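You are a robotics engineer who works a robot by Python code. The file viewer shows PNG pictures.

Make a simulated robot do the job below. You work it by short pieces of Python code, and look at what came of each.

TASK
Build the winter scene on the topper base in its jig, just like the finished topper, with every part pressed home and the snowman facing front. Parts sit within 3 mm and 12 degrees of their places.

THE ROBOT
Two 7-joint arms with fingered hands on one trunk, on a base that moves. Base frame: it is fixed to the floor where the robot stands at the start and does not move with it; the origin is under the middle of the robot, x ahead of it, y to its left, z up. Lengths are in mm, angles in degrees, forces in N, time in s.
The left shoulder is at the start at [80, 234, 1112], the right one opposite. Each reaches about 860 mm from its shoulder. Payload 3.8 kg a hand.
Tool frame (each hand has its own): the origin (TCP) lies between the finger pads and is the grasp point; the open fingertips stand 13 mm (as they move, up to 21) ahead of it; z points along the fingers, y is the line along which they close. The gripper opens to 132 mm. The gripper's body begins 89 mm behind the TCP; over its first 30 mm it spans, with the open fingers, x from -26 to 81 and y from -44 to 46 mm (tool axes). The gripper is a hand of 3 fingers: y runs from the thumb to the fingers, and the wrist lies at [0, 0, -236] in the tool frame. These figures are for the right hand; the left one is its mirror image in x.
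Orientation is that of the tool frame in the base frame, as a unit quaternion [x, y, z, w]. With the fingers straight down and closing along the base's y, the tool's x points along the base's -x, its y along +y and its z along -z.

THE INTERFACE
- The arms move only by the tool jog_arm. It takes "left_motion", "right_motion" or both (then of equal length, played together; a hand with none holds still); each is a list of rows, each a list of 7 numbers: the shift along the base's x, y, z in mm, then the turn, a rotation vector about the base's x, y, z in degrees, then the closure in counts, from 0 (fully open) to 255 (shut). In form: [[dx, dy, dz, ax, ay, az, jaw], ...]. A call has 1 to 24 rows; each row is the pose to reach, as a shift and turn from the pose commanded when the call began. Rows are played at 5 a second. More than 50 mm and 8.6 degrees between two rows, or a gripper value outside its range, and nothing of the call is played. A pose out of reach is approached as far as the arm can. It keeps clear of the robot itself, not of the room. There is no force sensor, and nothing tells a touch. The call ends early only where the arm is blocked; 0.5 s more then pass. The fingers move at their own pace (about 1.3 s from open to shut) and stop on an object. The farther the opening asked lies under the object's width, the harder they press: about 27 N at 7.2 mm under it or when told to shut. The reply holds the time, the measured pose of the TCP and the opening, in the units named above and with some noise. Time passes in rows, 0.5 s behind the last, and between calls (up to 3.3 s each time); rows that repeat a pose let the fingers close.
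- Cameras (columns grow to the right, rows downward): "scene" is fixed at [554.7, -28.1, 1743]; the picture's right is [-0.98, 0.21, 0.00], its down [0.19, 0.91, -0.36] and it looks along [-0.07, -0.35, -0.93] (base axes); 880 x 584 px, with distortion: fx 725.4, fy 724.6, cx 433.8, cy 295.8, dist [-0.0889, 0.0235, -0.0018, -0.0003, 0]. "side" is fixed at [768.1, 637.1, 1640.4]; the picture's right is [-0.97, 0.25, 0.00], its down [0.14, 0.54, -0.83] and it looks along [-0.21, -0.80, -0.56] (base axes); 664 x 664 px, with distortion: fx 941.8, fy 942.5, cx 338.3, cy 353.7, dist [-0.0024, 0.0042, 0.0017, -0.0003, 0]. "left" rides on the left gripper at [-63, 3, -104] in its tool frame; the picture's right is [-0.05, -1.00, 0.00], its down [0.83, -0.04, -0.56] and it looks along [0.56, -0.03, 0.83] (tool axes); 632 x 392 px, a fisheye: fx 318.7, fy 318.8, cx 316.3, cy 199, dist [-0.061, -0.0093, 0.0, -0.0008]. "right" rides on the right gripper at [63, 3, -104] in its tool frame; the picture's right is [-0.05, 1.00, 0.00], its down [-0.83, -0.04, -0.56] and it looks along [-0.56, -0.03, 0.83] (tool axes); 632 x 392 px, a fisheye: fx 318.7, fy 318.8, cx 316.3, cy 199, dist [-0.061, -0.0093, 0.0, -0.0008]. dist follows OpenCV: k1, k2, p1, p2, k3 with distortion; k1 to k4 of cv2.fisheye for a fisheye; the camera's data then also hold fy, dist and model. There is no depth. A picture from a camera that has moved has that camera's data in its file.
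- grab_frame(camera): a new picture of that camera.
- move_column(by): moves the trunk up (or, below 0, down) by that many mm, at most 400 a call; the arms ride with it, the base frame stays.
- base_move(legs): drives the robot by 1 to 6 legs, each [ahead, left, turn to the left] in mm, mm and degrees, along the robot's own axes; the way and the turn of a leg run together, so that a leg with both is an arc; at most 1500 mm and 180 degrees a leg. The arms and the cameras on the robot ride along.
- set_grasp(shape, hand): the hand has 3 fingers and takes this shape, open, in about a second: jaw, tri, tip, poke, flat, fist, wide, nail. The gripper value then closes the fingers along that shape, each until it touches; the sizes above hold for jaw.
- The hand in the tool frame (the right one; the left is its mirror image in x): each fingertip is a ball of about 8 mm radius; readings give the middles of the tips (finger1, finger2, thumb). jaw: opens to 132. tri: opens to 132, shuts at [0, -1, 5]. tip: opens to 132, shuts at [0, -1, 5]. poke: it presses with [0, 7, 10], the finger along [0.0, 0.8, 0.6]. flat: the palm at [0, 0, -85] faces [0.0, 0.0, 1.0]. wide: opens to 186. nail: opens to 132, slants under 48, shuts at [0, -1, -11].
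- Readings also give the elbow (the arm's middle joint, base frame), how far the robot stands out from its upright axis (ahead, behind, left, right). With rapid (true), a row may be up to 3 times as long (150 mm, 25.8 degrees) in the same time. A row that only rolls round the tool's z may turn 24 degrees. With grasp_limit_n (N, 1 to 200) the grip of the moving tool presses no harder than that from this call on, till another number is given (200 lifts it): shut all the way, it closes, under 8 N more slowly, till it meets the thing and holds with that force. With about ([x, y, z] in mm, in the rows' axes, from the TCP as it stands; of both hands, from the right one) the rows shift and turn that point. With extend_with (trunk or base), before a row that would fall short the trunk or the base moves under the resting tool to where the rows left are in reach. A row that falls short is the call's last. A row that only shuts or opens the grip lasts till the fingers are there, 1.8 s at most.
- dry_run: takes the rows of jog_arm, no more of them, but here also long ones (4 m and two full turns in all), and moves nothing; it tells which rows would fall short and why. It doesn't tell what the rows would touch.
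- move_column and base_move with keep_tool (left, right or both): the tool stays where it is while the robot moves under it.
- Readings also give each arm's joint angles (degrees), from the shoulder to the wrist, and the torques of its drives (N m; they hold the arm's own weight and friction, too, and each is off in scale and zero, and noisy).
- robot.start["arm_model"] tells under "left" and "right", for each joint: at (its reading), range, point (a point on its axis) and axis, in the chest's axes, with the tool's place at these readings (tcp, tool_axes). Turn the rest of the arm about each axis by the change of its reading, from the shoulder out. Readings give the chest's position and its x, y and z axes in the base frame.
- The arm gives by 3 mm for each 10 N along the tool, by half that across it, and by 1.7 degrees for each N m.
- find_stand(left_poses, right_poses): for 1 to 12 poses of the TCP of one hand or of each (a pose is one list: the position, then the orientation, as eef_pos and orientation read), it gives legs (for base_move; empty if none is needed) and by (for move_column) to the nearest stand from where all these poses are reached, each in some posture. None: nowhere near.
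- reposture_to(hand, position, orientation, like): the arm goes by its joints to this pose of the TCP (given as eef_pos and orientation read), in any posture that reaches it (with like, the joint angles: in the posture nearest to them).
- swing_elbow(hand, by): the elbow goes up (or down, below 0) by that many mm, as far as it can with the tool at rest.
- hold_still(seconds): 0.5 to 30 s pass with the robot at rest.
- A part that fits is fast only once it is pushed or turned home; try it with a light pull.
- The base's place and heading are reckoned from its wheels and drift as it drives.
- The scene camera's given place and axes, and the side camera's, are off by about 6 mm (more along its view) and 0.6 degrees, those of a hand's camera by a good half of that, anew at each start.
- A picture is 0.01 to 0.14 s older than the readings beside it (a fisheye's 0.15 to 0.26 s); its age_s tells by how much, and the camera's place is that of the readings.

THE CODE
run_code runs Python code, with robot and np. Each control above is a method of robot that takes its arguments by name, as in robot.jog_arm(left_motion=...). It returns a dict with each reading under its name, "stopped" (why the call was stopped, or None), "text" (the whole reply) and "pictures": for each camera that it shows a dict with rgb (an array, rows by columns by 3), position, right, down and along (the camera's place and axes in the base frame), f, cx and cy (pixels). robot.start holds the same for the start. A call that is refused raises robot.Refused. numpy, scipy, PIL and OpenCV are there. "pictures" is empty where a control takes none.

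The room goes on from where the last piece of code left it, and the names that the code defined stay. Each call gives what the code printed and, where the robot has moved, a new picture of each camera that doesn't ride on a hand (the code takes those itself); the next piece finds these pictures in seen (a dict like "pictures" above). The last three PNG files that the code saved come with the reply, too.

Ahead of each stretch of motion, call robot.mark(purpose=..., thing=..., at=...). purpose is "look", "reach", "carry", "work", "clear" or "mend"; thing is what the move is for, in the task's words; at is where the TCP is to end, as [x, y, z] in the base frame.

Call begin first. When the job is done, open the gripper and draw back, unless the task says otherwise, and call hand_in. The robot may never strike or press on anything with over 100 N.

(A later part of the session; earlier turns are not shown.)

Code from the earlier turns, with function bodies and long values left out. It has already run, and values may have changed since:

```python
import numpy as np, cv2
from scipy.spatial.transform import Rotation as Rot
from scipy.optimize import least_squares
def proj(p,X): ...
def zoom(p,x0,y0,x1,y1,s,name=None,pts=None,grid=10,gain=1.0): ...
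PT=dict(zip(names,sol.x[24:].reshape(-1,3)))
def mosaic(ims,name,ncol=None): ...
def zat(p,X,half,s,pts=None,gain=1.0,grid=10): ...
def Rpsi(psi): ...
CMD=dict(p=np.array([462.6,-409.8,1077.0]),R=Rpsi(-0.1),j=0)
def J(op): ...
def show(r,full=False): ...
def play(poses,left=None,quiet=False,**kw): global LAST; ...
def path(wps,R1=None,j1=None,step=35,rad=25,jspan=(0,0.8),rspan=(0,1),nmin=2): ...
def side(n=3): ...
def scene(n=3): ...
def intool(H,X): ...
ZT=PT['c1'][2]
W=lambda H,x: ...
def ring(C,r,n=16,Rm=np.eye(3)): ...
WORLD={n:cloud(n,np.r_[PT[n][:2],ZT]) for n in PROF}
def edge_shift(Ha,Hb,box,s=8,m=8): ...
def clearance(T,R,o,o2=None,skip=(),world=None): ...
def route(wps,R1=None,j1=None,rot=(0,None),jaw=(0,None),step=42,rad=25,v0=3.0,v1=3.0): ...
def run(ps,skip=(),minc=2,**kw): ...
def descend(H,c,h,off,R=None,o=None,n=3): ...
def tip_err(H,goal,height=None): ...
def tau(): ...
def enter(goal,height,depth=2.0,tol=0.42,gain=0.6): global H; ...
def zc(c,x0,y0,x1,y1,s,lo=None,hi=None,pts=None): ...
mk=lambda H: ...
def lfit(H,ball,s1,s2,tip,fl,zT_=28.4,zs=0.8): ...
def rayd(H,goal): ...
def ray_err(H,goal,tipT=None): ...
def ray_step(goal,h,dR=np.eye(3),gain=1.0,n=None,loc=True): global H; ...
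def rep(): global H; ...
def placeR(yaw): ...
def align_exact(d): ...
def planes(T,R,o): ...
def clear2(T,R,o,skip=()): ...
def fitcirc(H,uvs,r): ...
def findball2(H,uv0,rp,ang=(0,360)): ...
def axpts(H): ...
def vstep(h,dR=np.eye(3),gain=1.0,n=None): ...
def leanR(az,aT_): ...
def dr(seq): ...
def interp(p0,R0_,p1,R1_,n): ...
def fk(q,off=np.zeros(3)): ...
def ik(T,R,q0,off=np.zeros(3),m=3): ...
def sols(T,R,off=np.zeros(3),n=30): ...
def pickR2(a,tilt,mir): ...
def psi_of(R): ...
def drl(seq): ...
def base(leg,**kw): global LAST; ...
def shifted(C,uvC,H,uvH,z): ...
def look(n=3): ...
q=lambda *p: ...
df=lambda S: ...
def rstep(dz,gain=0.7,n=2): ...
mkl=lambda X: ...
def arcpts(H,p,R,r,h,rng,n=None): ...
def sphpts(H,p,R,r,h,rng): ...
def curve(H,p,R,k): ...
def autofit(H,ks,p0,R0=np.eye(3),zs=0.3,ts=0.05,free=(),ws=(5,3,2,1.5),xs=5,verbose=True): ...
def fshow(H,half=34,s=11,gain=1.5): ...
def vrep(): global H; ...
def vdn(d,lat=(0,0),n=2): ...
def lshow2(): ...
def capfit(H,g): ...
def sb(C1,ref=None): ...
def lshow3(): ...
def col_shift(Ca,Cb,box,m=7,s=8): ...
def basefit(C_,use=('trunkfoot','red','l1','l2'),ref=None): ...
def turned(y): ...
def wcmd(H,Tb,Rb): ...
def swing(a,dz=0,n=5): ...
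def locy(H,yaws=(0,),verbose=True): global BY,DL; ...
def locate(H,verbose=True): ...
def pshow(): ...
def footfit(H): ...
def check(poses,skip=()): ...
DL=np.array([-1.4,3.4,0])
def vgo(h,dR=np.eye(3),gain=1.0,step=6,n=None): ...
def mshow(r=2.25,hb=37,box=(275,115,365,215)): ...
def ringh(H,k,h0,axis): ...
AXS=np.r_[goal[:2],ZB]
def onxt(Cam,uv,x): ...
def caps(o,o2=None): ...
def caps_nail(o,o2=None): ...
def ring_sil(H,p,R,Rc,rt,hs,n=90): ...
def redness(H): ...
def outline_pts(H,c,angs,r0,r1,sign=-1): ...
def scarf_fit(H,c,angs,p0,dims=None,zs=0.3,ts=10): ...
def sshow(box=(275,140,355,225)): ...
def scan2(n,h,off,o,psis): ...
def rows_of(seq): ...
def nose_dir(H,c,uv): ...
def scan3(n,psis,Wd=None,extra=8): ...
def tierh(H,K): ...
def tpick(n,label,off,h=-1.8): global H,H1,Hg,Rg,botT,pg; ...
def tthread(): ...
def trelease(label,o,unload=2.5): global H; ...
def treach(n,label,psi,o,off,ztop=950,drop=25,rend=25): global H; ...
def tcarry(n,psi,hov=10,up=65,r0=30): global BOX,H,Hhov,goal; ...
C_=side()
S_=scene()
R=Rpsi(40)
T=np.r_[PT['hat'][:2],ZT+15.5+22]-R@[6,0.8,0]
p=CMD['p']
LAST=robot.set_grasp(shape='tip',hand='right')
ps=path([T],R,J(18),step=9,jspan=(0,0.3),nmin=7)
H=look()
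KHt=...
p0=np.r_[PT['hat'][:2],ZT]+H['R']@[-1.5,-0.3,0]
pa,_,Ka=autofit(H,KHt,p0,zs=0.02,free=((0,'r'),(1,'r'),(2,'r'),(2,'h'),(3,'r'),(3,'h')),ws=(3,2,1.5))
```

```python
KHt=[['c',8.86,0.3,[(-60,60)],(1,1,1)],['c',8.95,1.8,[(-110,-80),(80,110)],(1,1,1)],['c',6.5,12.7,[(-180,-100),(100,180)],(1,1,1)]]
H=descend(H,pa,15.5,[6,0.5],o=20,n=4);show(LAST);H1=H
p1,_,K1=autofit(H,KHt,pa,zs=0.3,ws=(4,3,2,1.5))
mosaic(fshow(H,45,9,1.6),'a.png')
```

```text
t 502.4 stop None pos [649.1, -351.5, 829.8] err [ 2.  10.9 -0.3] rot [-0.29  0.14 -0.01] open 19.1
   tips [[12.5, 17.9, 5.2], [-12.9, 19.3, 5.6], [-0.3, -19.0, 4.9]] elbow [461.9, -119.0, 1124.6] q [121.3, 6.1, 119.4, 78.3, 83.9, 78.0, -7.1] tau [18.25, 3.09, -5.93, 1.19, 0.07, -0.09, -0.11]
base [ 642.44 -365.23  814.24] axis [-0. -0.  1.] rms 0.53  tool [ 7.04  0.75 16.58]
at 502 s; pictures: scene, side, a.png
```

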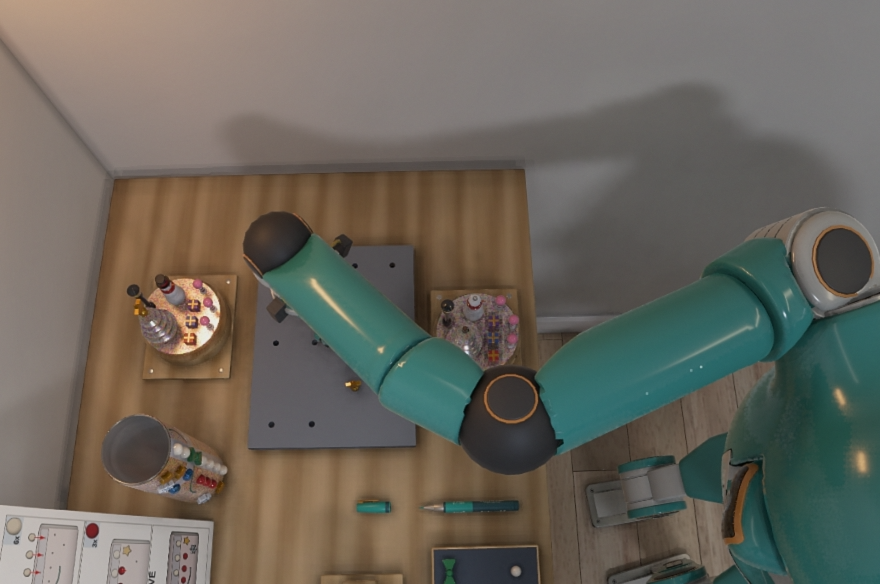

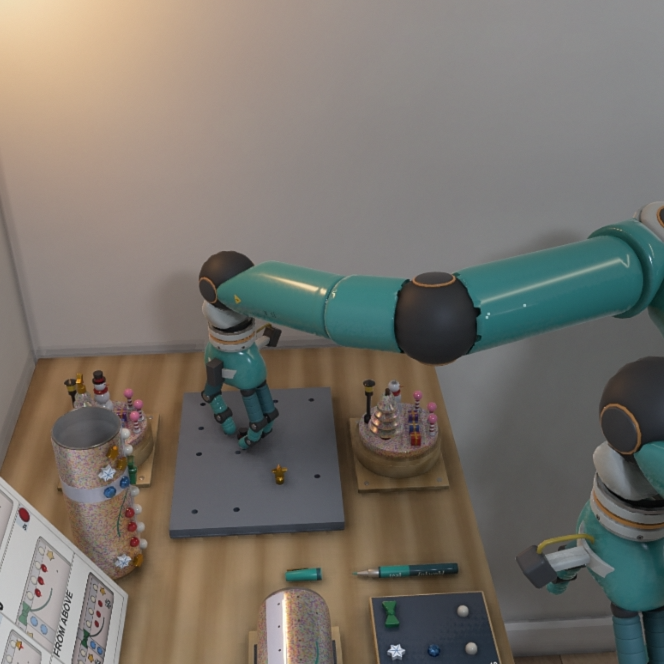

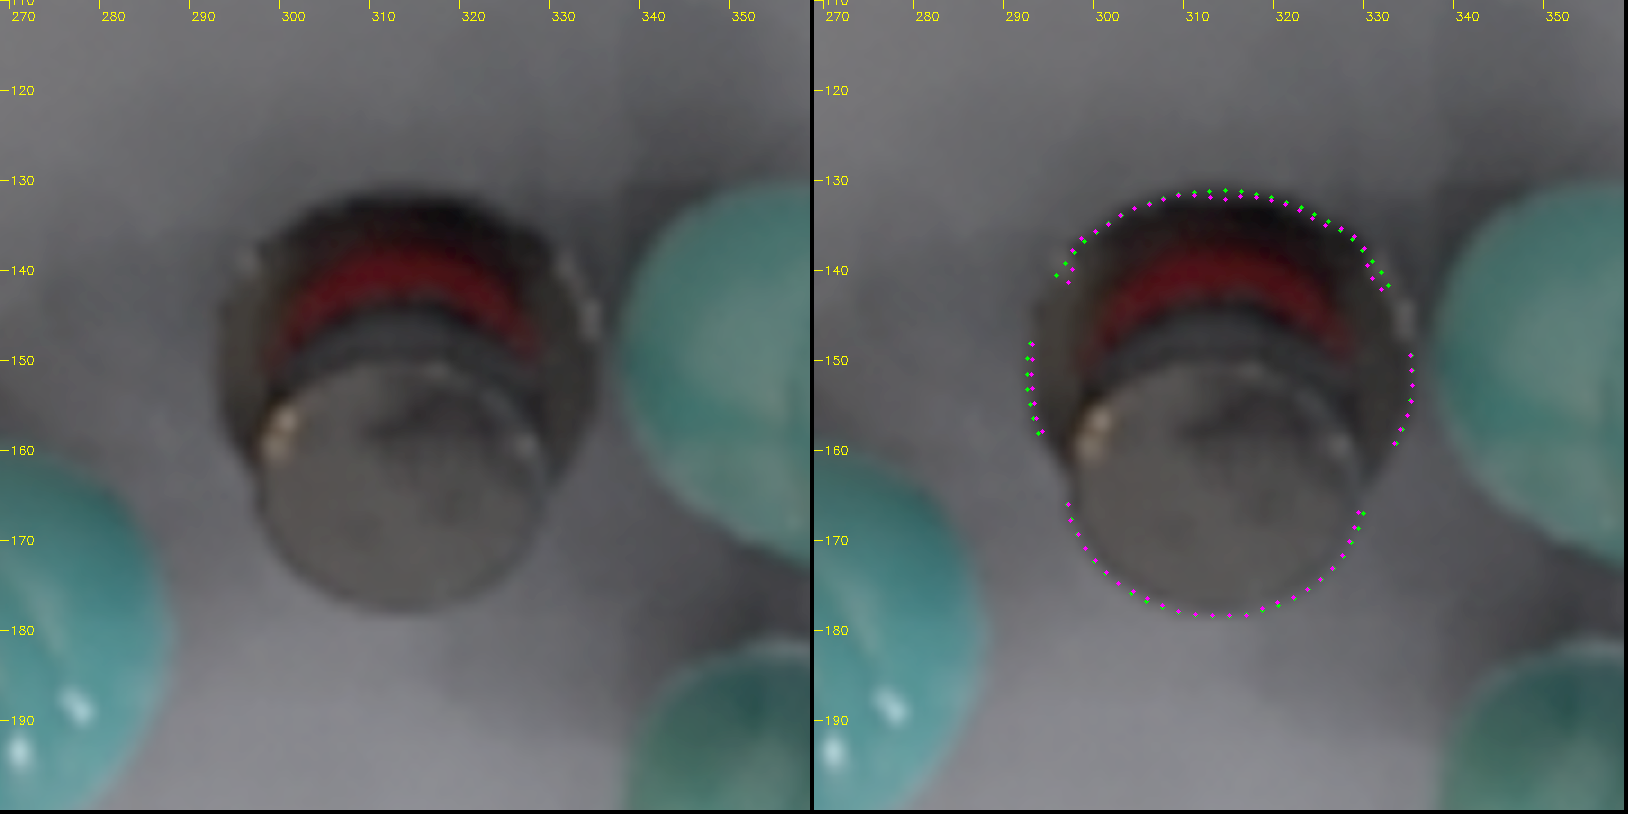

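```python
R=CMD['R'];p=CMD['p']+R@[0.8,0.2,0.9]
play([(p,R,CMD['j']),(p,R,J(12)),(p,R,255),(p,R,255)],grasp_limit_n=8)
H2=look()
robot.mark(purpose="carry",thing="snowman hat",at=(AXS+[0,0,70]).round(1).tolist())
play([(p+[0,0,z],R,255) for z in(4,11,19)])
H=look();Hg=H
mosaic([zoom(X,280,120,350,195,9,gain=1.6) for X in(H1,H2,H)],'a.png')
```

```text
t 503.9 stop None pos [647.9, -353.1, 830.4] err [1.5 9.7 1.2] rot [-0.4   0.1  -0.01] open 7.5
   tips [[11.9, 12.9, 5.1], [-12.2, 6.7, 2.9], [0.1, -10.2, 3.2]] elbow [465.7, -122.0, 1125.8] q [121.2, 6.2, 119.4, 78.2, 83.9, 77.9, -7.2] tau [18.2, 3.74, -5.58, 0.99, 0.0, -0.07, -0.1]
t 505.0 stop None pos [647.8, -353.4, 848.4] err [1.4 9.4 0.2] rot [-0.4   0.1  -0.01] open 5.2
   tips [[12.6, 13.0, 6.0], [-12.1, 4.9, 3.1], [0.5, -9.2, 3.8]] elbow [466.4, -117.8, 1133.0] q [122.8, 6.2, 118.4, 78.8, 82.9, 79.4, -7.3] tau [17.78, 3.52, -6.25, 0.73, 0.02, 0.02, -0.09]
at 505 s; pictures: scene, side, a.png
```

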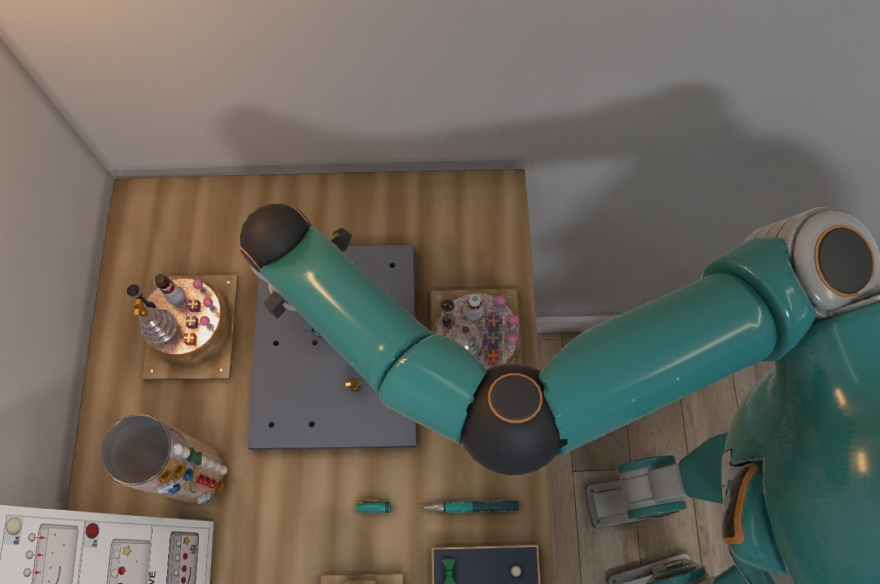

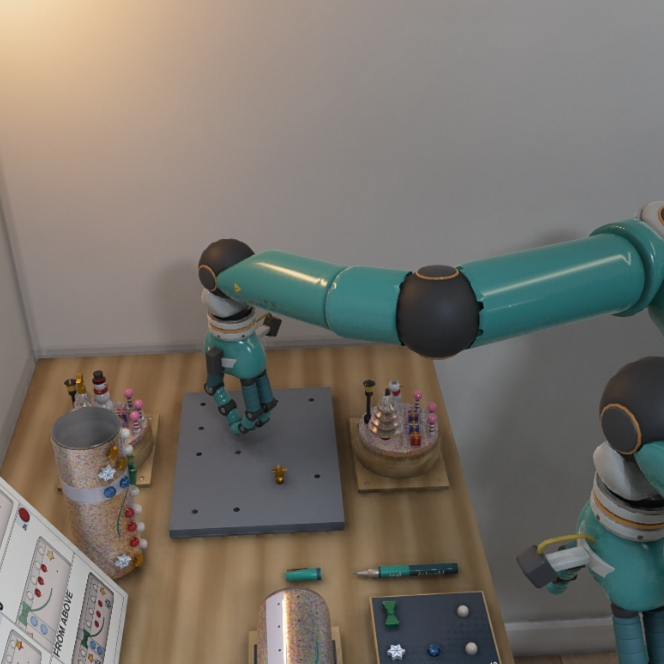

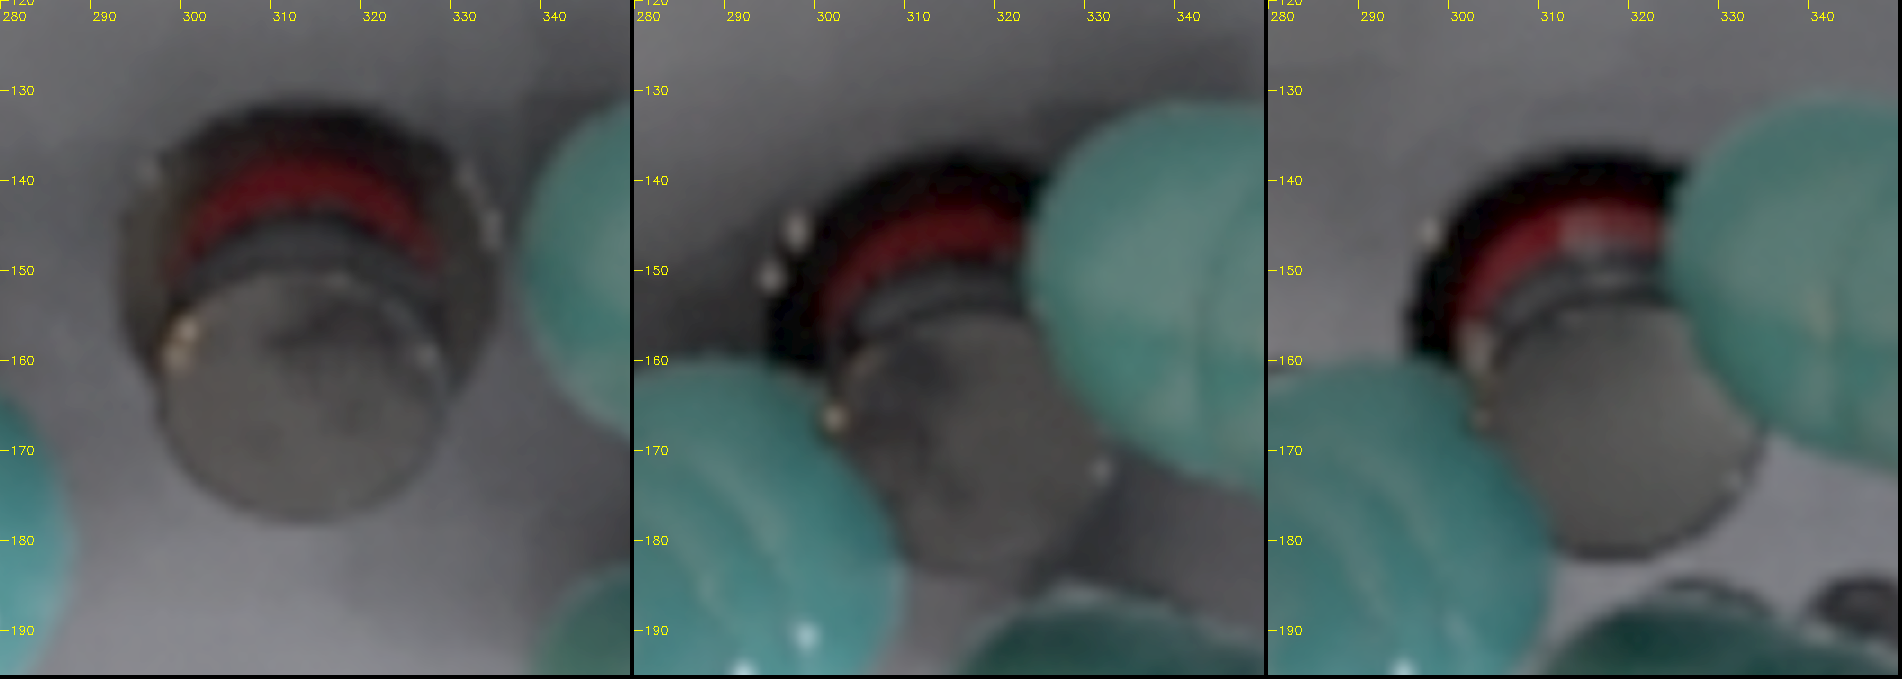

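```python
# calibrate the edges on the picture with the hat standing on the tray
KA=[['c',8.86,0.3,[(-60,60)],(1,1,1)],['c',8.95,1.8,[(-110,-80),(80,110)],(1,1,1)],['c',6.5,12.7,[(-180,-100),(100,180)],(1,1,1)],['c',6.3,13.2,[(-50,50)],(-1,-1,-1)]]
pc_,_,KA=autofit(H1,KA,p1,zs=0.02,free=((0,'r'),(1,'r'),(2,'r'),(3,'r')),ws=(2,1.5))
ims=fshow(H1,30,12,1.8)
def sub(K,rs): return [k[:3]+[r]+k[4:] for k,r in zip(K,rs) if r]
for rs in ([[(-60,20)],[(-100,-80)],[(-180,-160),(100,180)],[(-50,15)]],):
    KB=sub(KA,rs)
    pg,Rg,_=autofit(Hg,KB,W(Hg,np.array([5.2,1.8,15.8])),zs=0.7,ts=4,ws=(3,2,1.5))
    ims+=fshow(Hg,30,12,1.8)
print(intool(Hg,pg+Rg[:,2]*10.5),Hg['R'].T@Rg[:,2])
mosaic(ims,'a.png',2)
```

```text
base [ 642.52 -365.2   814.24] axis [ 0. -0.  1.] rms 0.42 [(np.float64(8.81), 0.3), (np.float64(8.83), 1.8), (np.float64(6.38), 12.7), (np.float64(6.31), 13.2)] tool [ 6.96  0.72 16.58]
base [ 642.14 -363.89  831.34] axis [-0.095  0.031  0.995] rms 0.58  tool [ 4.28  1.73 16.6 ]
[[4.87236243 2.59687662 6.15621849]] [ 0.05634589  0.0826282  -0.99498629]
at 505 s; pictures: a.png
```

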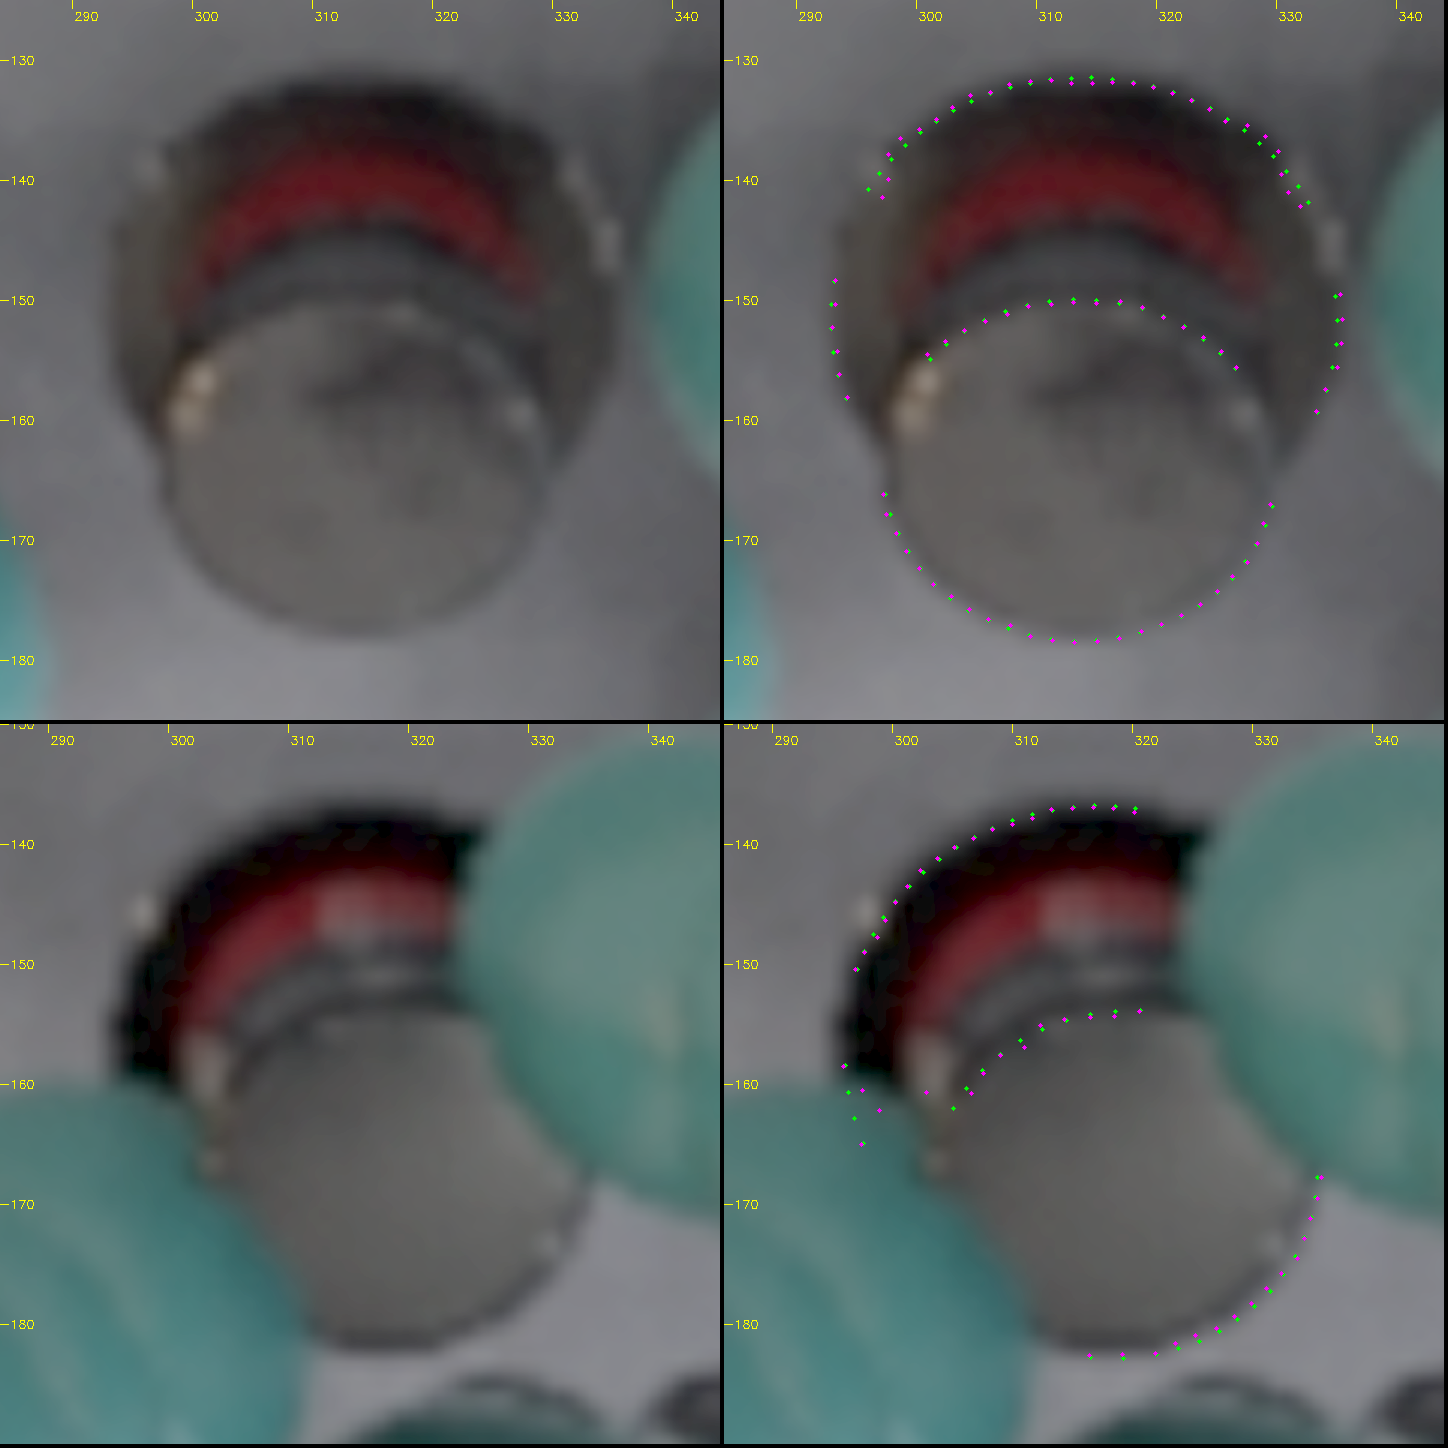

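```python
botT=np.array([4.45,1.75,16.35]);WORLD.pop('hat',None)
goal=AXS+[0,0,58.8];R=Rpsi(40)
ax=R@Hg['R'].T@Rg[:,2];R=Rot.from_rotvec(Rot.from_matrix(align_exact(-ax)).as_rotvec()*0.85).as_matrix()@R
T=goal-DL*[1,1,0]+[0,0,13]-R@botT+[0.2,-0.6,0];p=CMD['p']
for z in(0,-8,-16,-20): print(clearance(T+DL*[1,1,0]+[0,0,z],R,7,-4,skip=('sball','mid','scarf','head')),clearance(T+DL*[1,1,0]+[0,0,z],R,16,skip=('sball','mid','scarf','head')))
ps=route([p+[0,0,60],np.r_[T[:2]+[75,-22],968],T+[0,0,26],T],R,rot=(30,40),v0=6,step=36,rad=22)
run(ps,skip=('sball','mid','scarf','head'),minc=6)
H=locate(look());Hhov=H;BOX=[(302,140,324,160)]
print('slip',edge_shift(Hg,H,BOX[0]),(W(H,botT)-goal).round(2))
ph,Rh,_=autofit(H,KB,W(H,botT),H['R']@Hg['R'].T@Rg,zs=0.3,ts=3,ws=(2,1.5))
mosaic(fshow(H,40,10,1.6),'a.png')
```

```text
(18.5, 'lhead') (17.0, 'T5')
(13.0, 'lhead') (13.5, 'lhead')
(9.7, 'lhead') (10.5, 'lhead')
(9.2, 'lhead') (9.9, 'T5')
clear (16.9, 'T5') rows 13
t 507.9 stop None pos [449.5, -314.2, 936.1] err [0.4 9.4 0.3] rot [-0.11  0.02 -0.08] open 1.8
   tips [[11.2, 11.3, 5.2], [-11.8, 2.4, 3.4], [-0.1, -5.8, 1.0]] elbow [411.9, -28.2, 1203.7] q [140.1, -7.9, 114.5, 124.4, 72.2, 84.2, -33.4] tau [13.66, 2.46, -5.69, 0.27, -0.02, -0.01, -0.08]
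locate [-0.27 -0.58  2.97  0.01  0.05 -0.33] px 7335 ncc 0.79
base yaw -1.37
slip (-7.0, -8.0, 0.15) [ 0.31 -1.24 16.58]
base [ 440.5  -322.15  923.39] axis [-0.017 -0.016  1.   ] rms 1.2  tool [ 5.64  2.62 16.52]
at 508 s; pictures: scene, side, a.png
```

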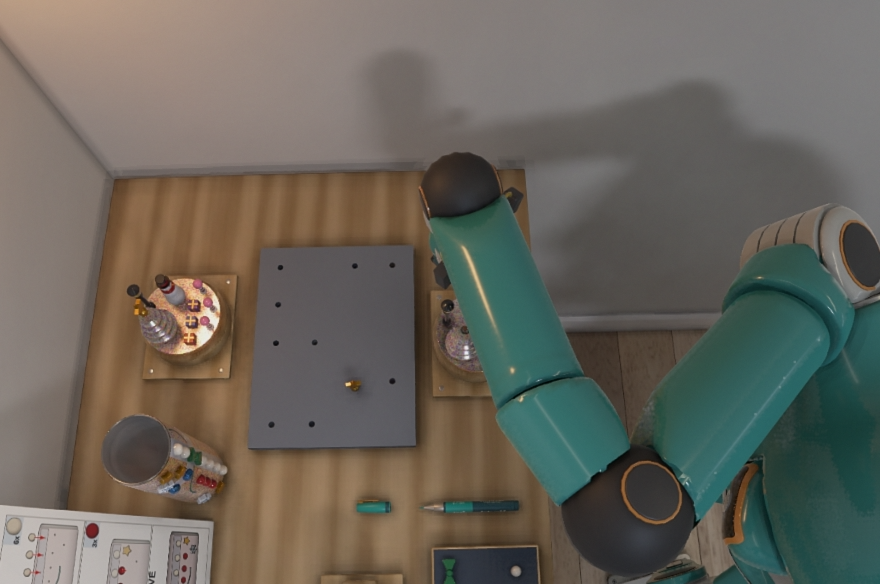

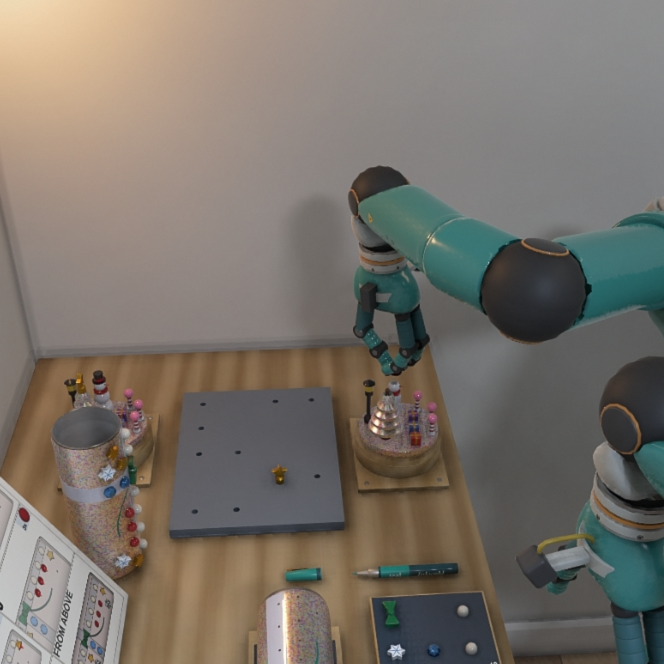

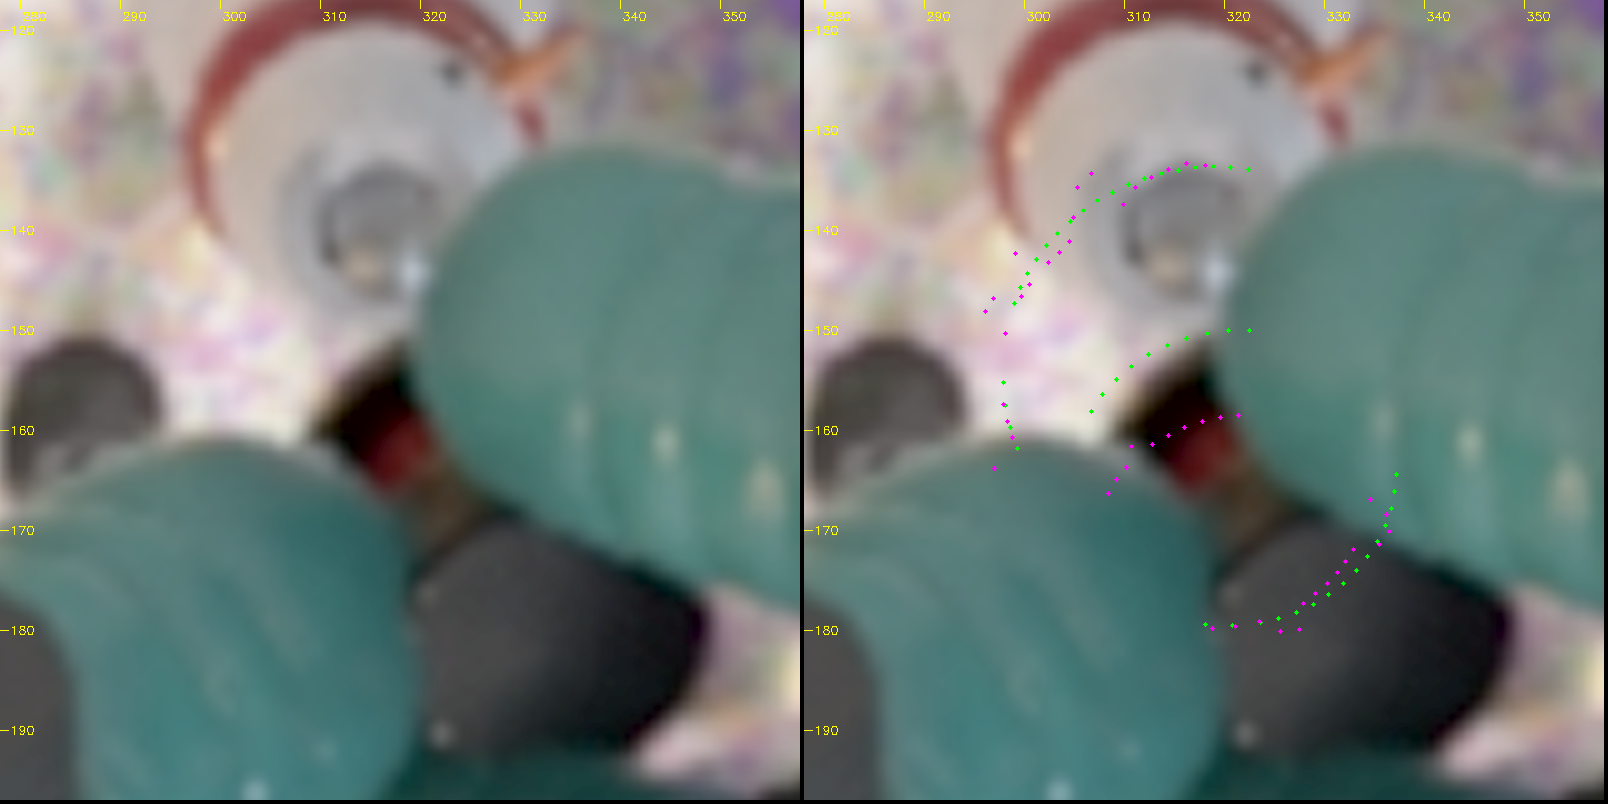

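```python
Hn=locate(look(6));C_=side(5)
mosaic([zoom(Hn,275,125,385,235,9,gain=1.9),zoom(C_,368,345,418,405,16,gain=1.7)],'a.png')
print(LAST['right_fingertips'],Hn['T'],Hn['R'].round(3))
```

```text
locate [-0.37 -0.6   2.98  0.02 -0.02 -0.34] px 7351 ncc 0.79
base yaw -1.36
[[11.2, 11.3, 5.2], [-11.8, 2.4, 3.4], [-0.1, -5.8, 1.0]] [ 447.72484669 -320.728714    939.39059328] [[-0.749 -0.657 -0.083]
 [-0.661  0.75   0.02 ]
 [ 0.049  0.069 -0.996]]
at 508 s; pictures: a.png
```

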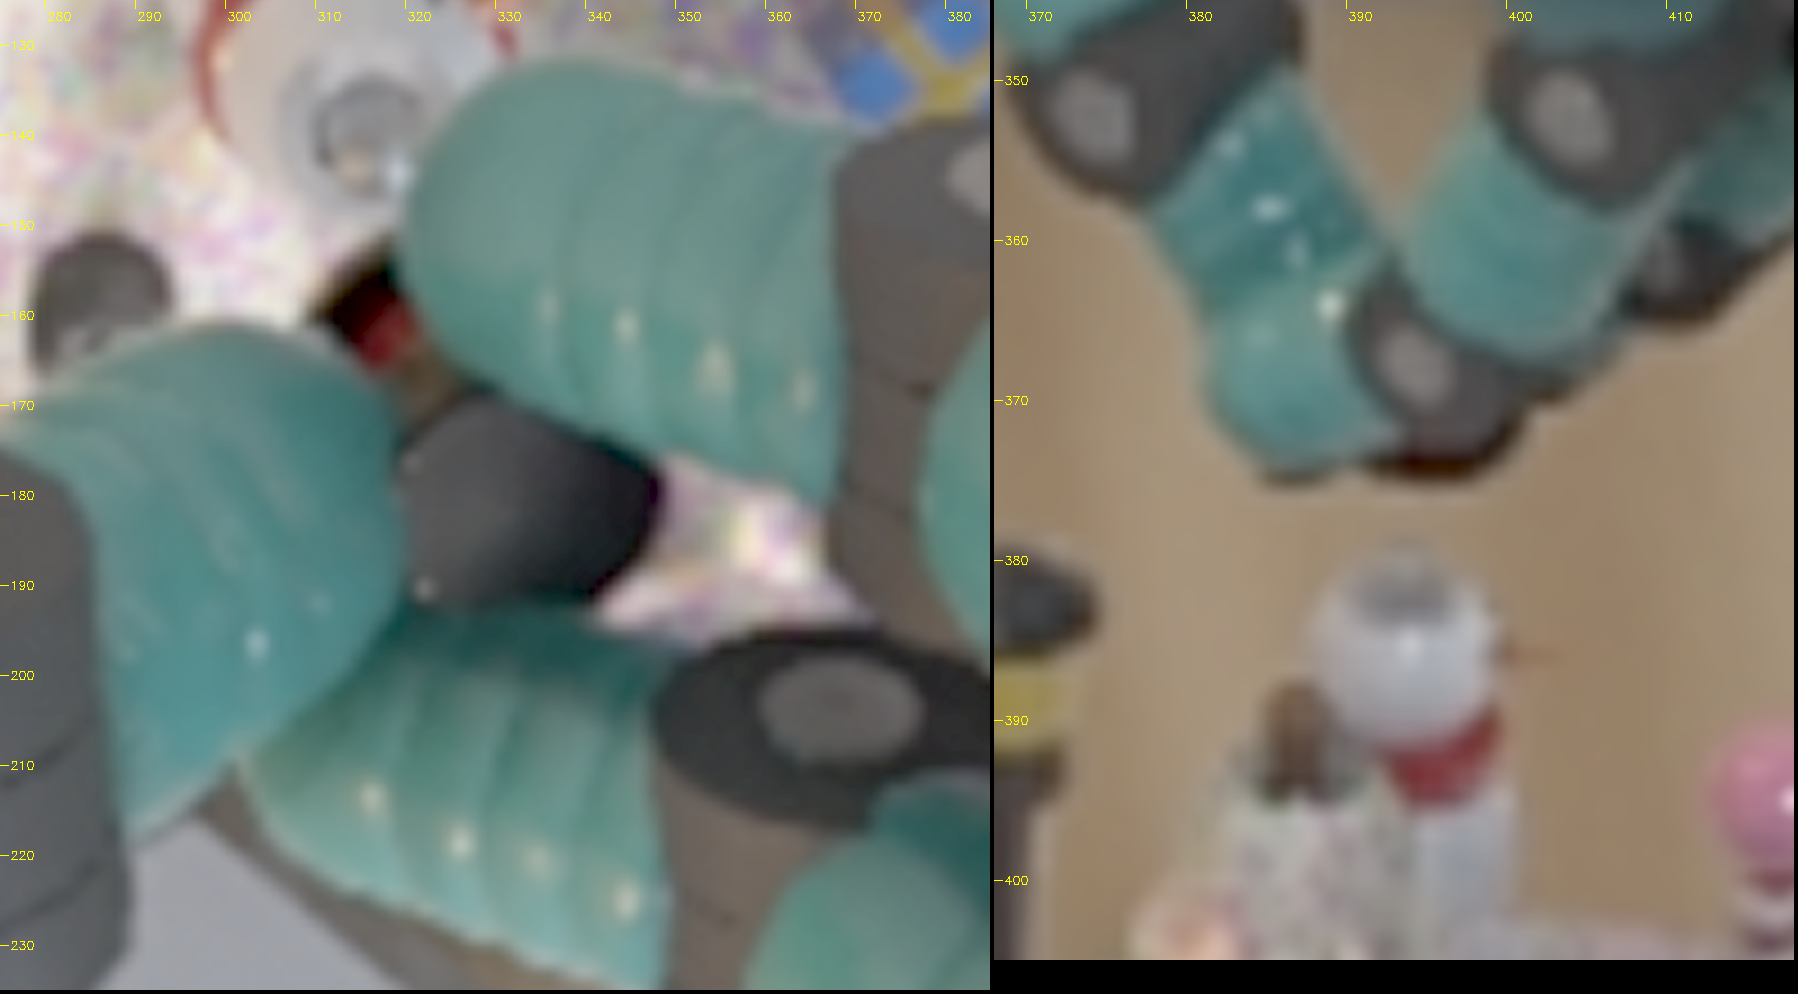

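```python
def circ_fit(H,items,p0,zs=1.0,ts=8):
    def st(x): return p0+x[:3],Rot.from_rotvec(np.radians([x[3],x[4],0])).as_matrix()
    def f(x):
        p,R=st(x);o=[]
        for r,h,uv in items:
            c=proj(H,ring(p+R[:,2]*h,r,720,R));cc=c.mean(0)
            for q in np.array(uv,float):
                d=np.linalg.norm(c-q,axis=1);i=d.argmin();o.append(d[i]*np.sign(np.linalg.norm(q-cc)-np.linalg.norm(c[i]-cc))/0.35)
        return np.r_[o,x[2]/zs,x[3:5]/ts]
    s=least_squares(f,np.zeros(5)+1e-2,diff_step=None,x_scale=1.0);p,R=st(s.x);print('p',p.round(2),'tool',intool(H,p)[0].round(2),'axis',R[:,2].round(3),'axis tool',(H['R'].T@R[:,2]).round(3),'rms',np.sqrt(np.mean(s.fun**2)).round(2));return p,R
zoom(Hn,300,140,360,200,16,'a.png',gain=2.2,grid=5);
```

```text
at 508 s; pictures: a.png
```

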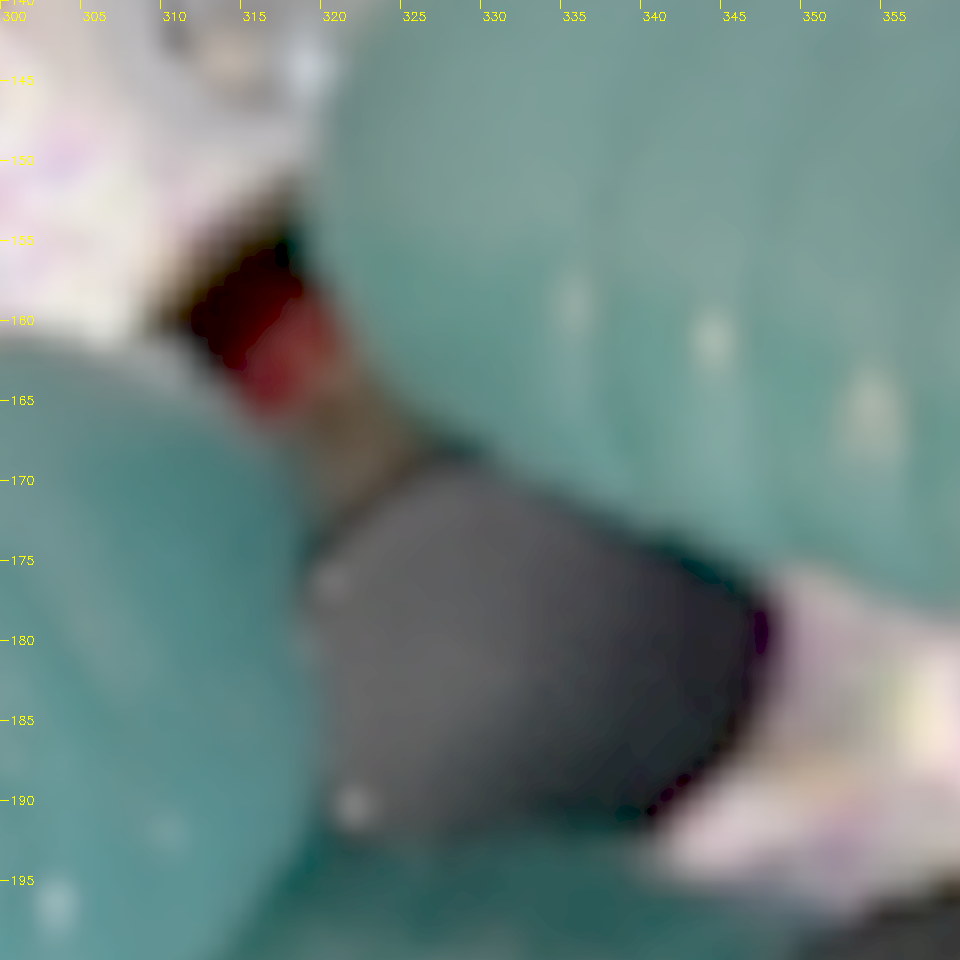

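```python
it=[(6.31,13.2,[(321,173.7),(324,171),(327,169.4),(319.3,176.5)]),(6.38,12.7,[(349,179),(348.3,183),(346.3,187),(343.5,189.8),(341,191.5)]),(8.81,0.3,[(309.7,159.5),(312,156.3),(315,153.6),(318,151.6)])]
for z0 in (14.5,16,17.5):
    pw,Rw=circ_fit(Hn,it,W(Hn,np.array([-0.5,6.5,z0])),zs=0.5)
    print('   at pad height',intool(Hn,pw+Rw[:,2]*10.5)[0].round(2))
pw,Rw=circ_fit(Hn,it,W(Hn,np.array([-0.5,6.5,16])),zs=1.0)
pts=np.vstack([ring(pw+Rw[:,2]*13,6.35,24,Rw),ring(pw+Rw[:,2]*0.3,8.8,24,Rw)])
dd=pw-Hn['T']+Hn['Tr']
mosaic([zoom(Hn,300,140,360,200,14,gain=2.2,grid=5,pts=proj(Hn,pts)),zoom(C_,368,345,418,405,14,gain=1.7,pts=proj(C_,np.vstack([ring(pw,8.8,12,Rw),ring(AXS+[0,0,54.1],5.3,8)])))],'a.png')
```

```text
p [ 442.61 -315.47  924.67] tool [-0.36  6.28 15.19] axis [-0.016  0.079  0.997] axis tool [ 0.008  0.139 -0.99 ] rms 0.74
   at pad height [-0.27  7.74  4.8 ]
p [ 442.81 -315.14  923.72] tool [-0.77  6.33 16.13] axis [-0.013  0.083  0.996] axis tool [ 0.003  0.14  -0.99 ] rms 0.46
   at pad height [-0.74  7.8   5.74]
p [ 443.03 -314.8   922.72] tool [-1.21  6.37 17.12] axis [-0.015  0.087  0.996] axis tool [ 0.002  0.144 -0.99 ] rms 0.53
   at pad height [-1.19  7.89  6.73]
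p [ 443.03 -315.09  923.53] tool [-0.98  6.21 16.31] axis [-0.031  0.086  0.996] axis tool [ 0.015  0.153 -0.988] rms 0.44
at 508 s; pictures: a.png
```

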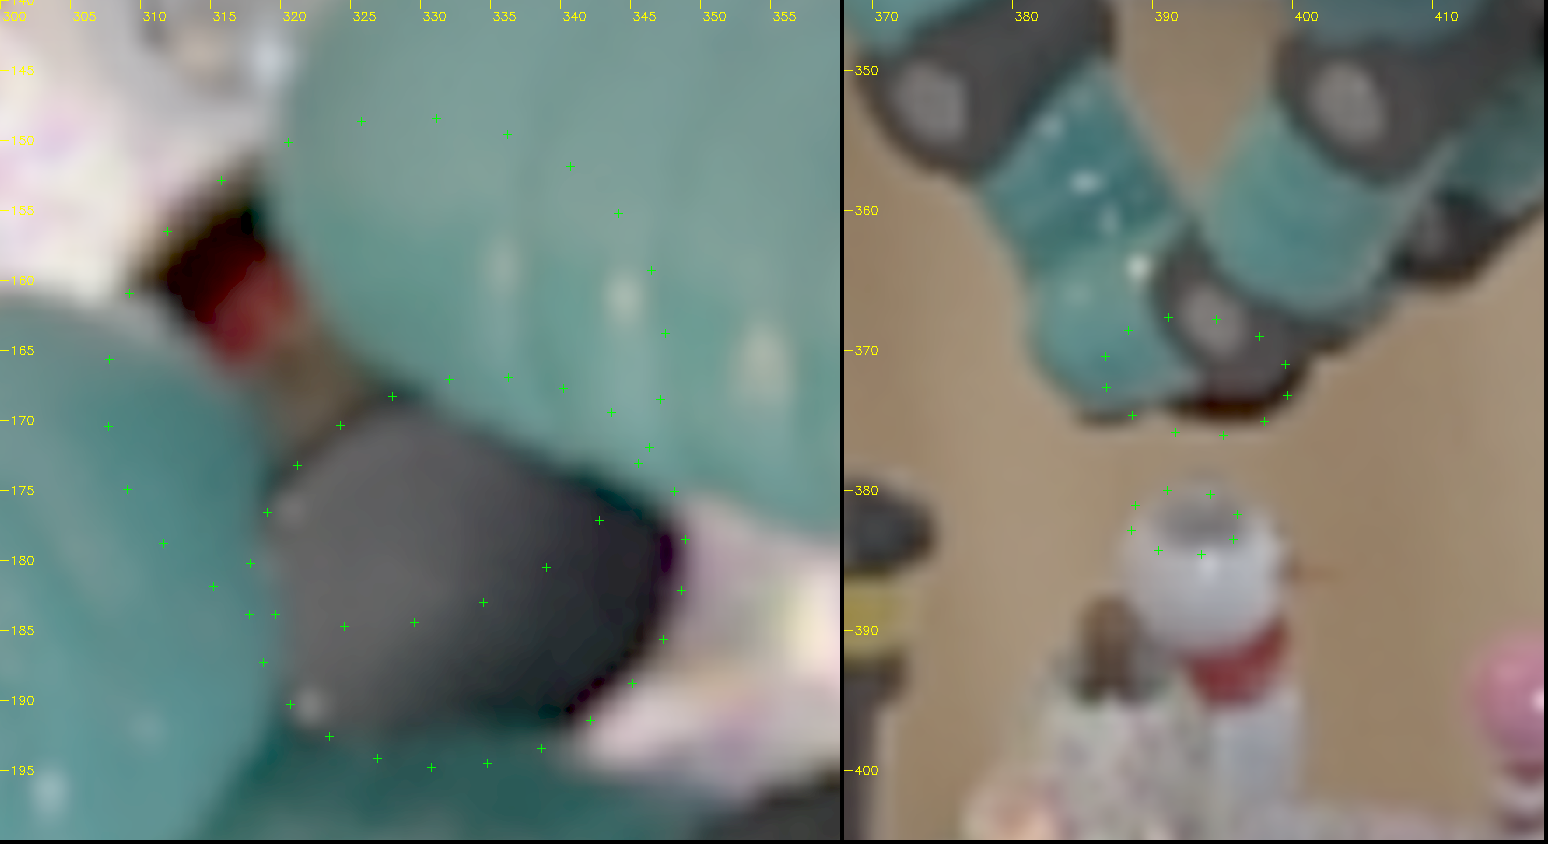

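```python
botT=np.array([-0.6,6.3,15.8]);axT=np.array([0.005,0.14,-0.99]);axT/=np.linalg.norm(axT)
R=Rpsi(40);R=align_exact(-(R@axT))@R
R=R@Rot.from_euler('y',-2.5,degrees=True).as_matrix()
for nm,x in(('f1',[11.2,10.1,16.2]),('f2',[-11.8,1.2,14.4]),('th',[0,-4.6,12])): print(nm,round((R@(np.array(x)-botT))[2],2))
spot=np.array([580,-370,ZT]);T=spot+[0,0,6]-R@botT;p=CMD['p']
robot.mark(purpose="mend",thing="snowman hat",at=(T-[0,0,6]).round(1).tolist())
ps=route([p+[0,0,24],np.r_[T[:2]+[-35,12],955],T+[0,0,25],T],R,rot=(25,25),v0=4,step=30,rad=18)
run(ps,skip=('sball','mid','scarf','head'),minc=6)
H=look(5);Hw=H
print(edge_shift(Hn,H,(312,154,346,190)))
mosaic([zoom(Hn,280,130,370,220,9,gain=2.0),zoom(H,280,130,370,220,9,gain=2.0)],'a.png')
```

```text
f1 -0.31
f2 1.1
th 2.21
clear (18.4, 'T5') rows 12
t 510.8 stop None pos [585.6, -365.4, 836.3] err [ 1.1 11.8  1. ] rot [-0.29  0.27  0.05] open 1.6
   tips [[11.2, 11.3, 5.2], [-11.8, 2.4, 3.4], [0.0, -4.1, 2.4]] elbow [470.0, -137.8, 1140.5] q [123.2, 9.8, 121.5, 87.5, 82.4, 83.8, -18.6] tau [17.07, 2.55, -5.82, 1.12, 0.08, -0.05, -0.08]
(0.125, 0.0, 0.68)
at 511 s; pictures: scene, side, a.png
```

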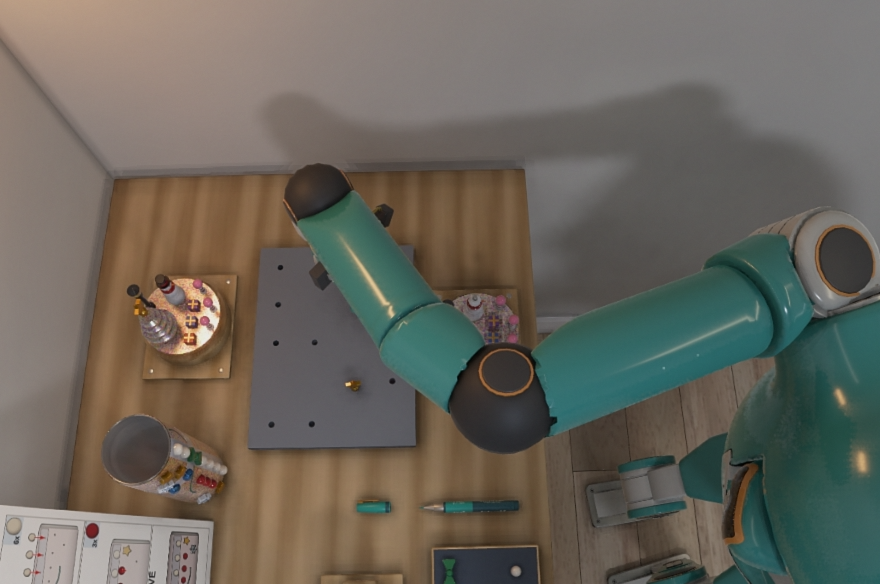

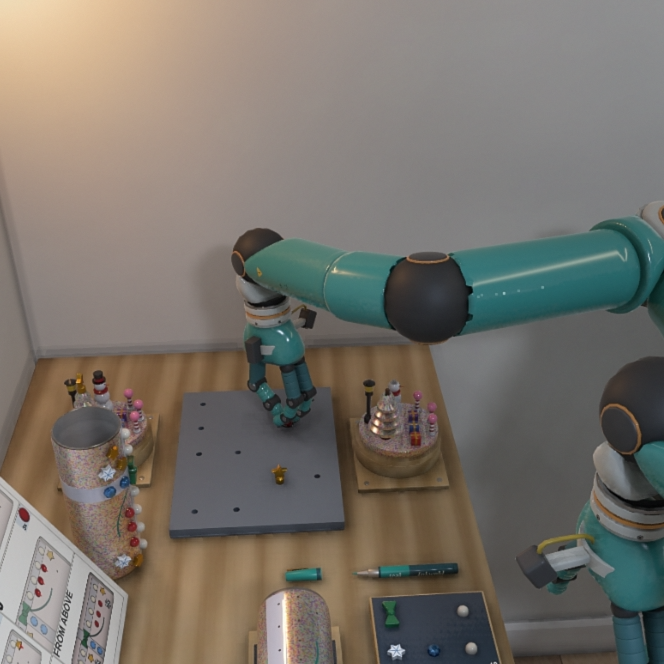

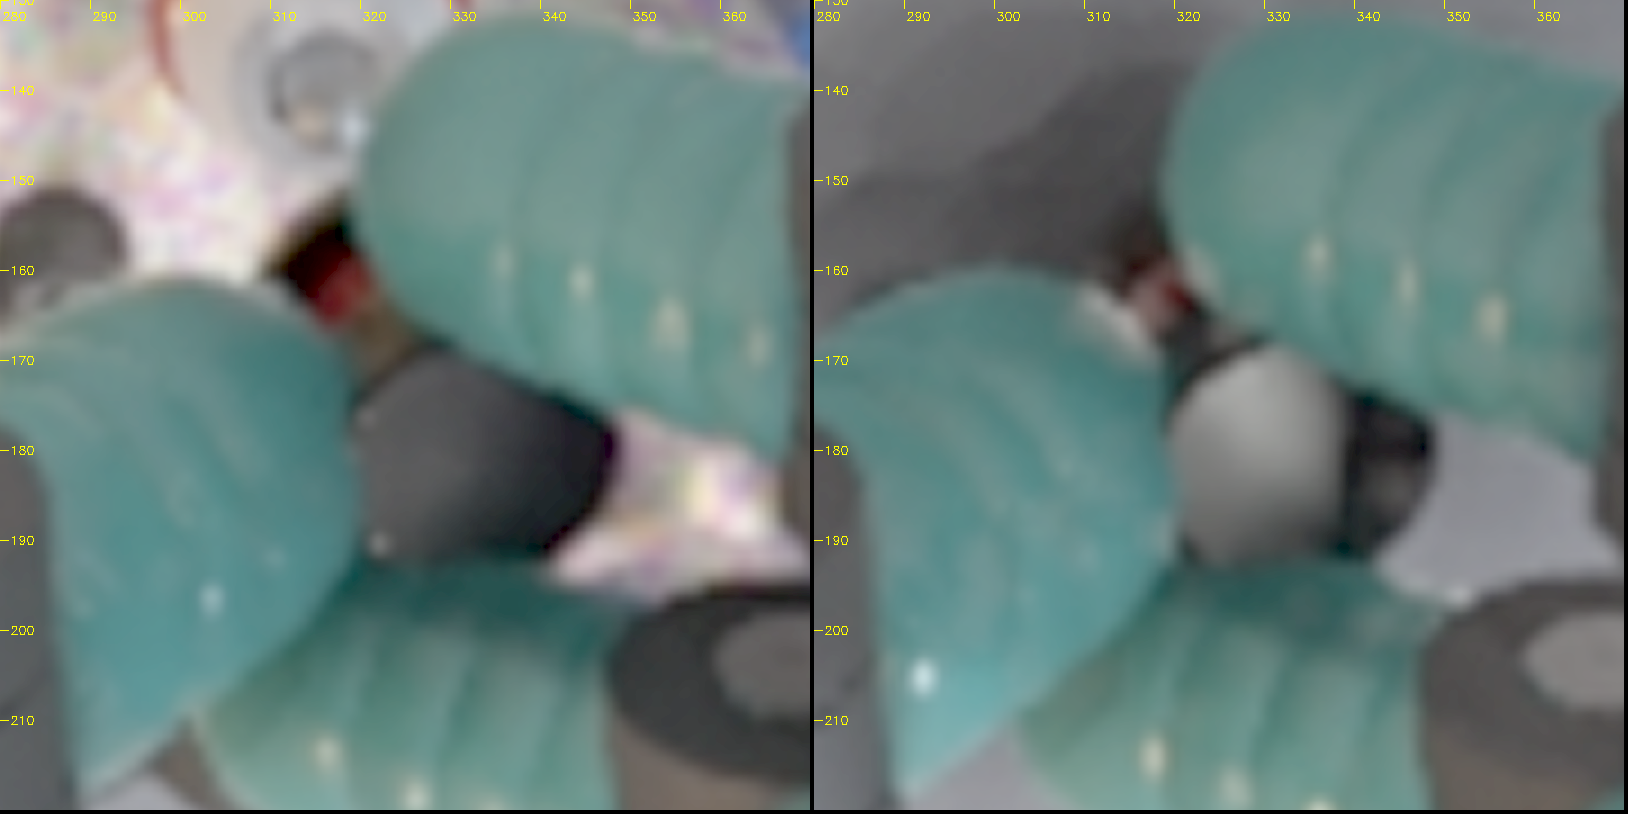

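```python
p=CMD['p'].copy();R=CMD['R']
play([(p-[0,0,3],R,255),(p-[0,0,5.3],R,255),(p-[0,0,6],R,255)],grasp_limit_n=1)
H=look(5)
print(W(H,botT)[2]-ZT)
mosaic([zoom(Hw,280,130,370,220,9,gain=2.0),zoom(H,280,130,370,220,9,gain=2.0)],'a.png')
```

```text
t 511.8 stop None pos [584.7, -365.5, 829.6] err [ 0.2 11.7  0.3] rot [-0.29  0.27  0.05] open 0.2
   tips [[12.4, 11.7, 5.3], [-11.9, 3.2, 3.1], [-0.5, -6.9, 2.9]] elbow [468.1, -137.1, 1137.9] q [122.7, 9.7, 121.8, 87.4, 82.9, 83.3, -18.6] tau [16.85, 2.68, -5.76, 0.87, -0.04, 0.09, -0.06]
0.5454506123475085
at 512 s; pictures: scene, side, a.png
```

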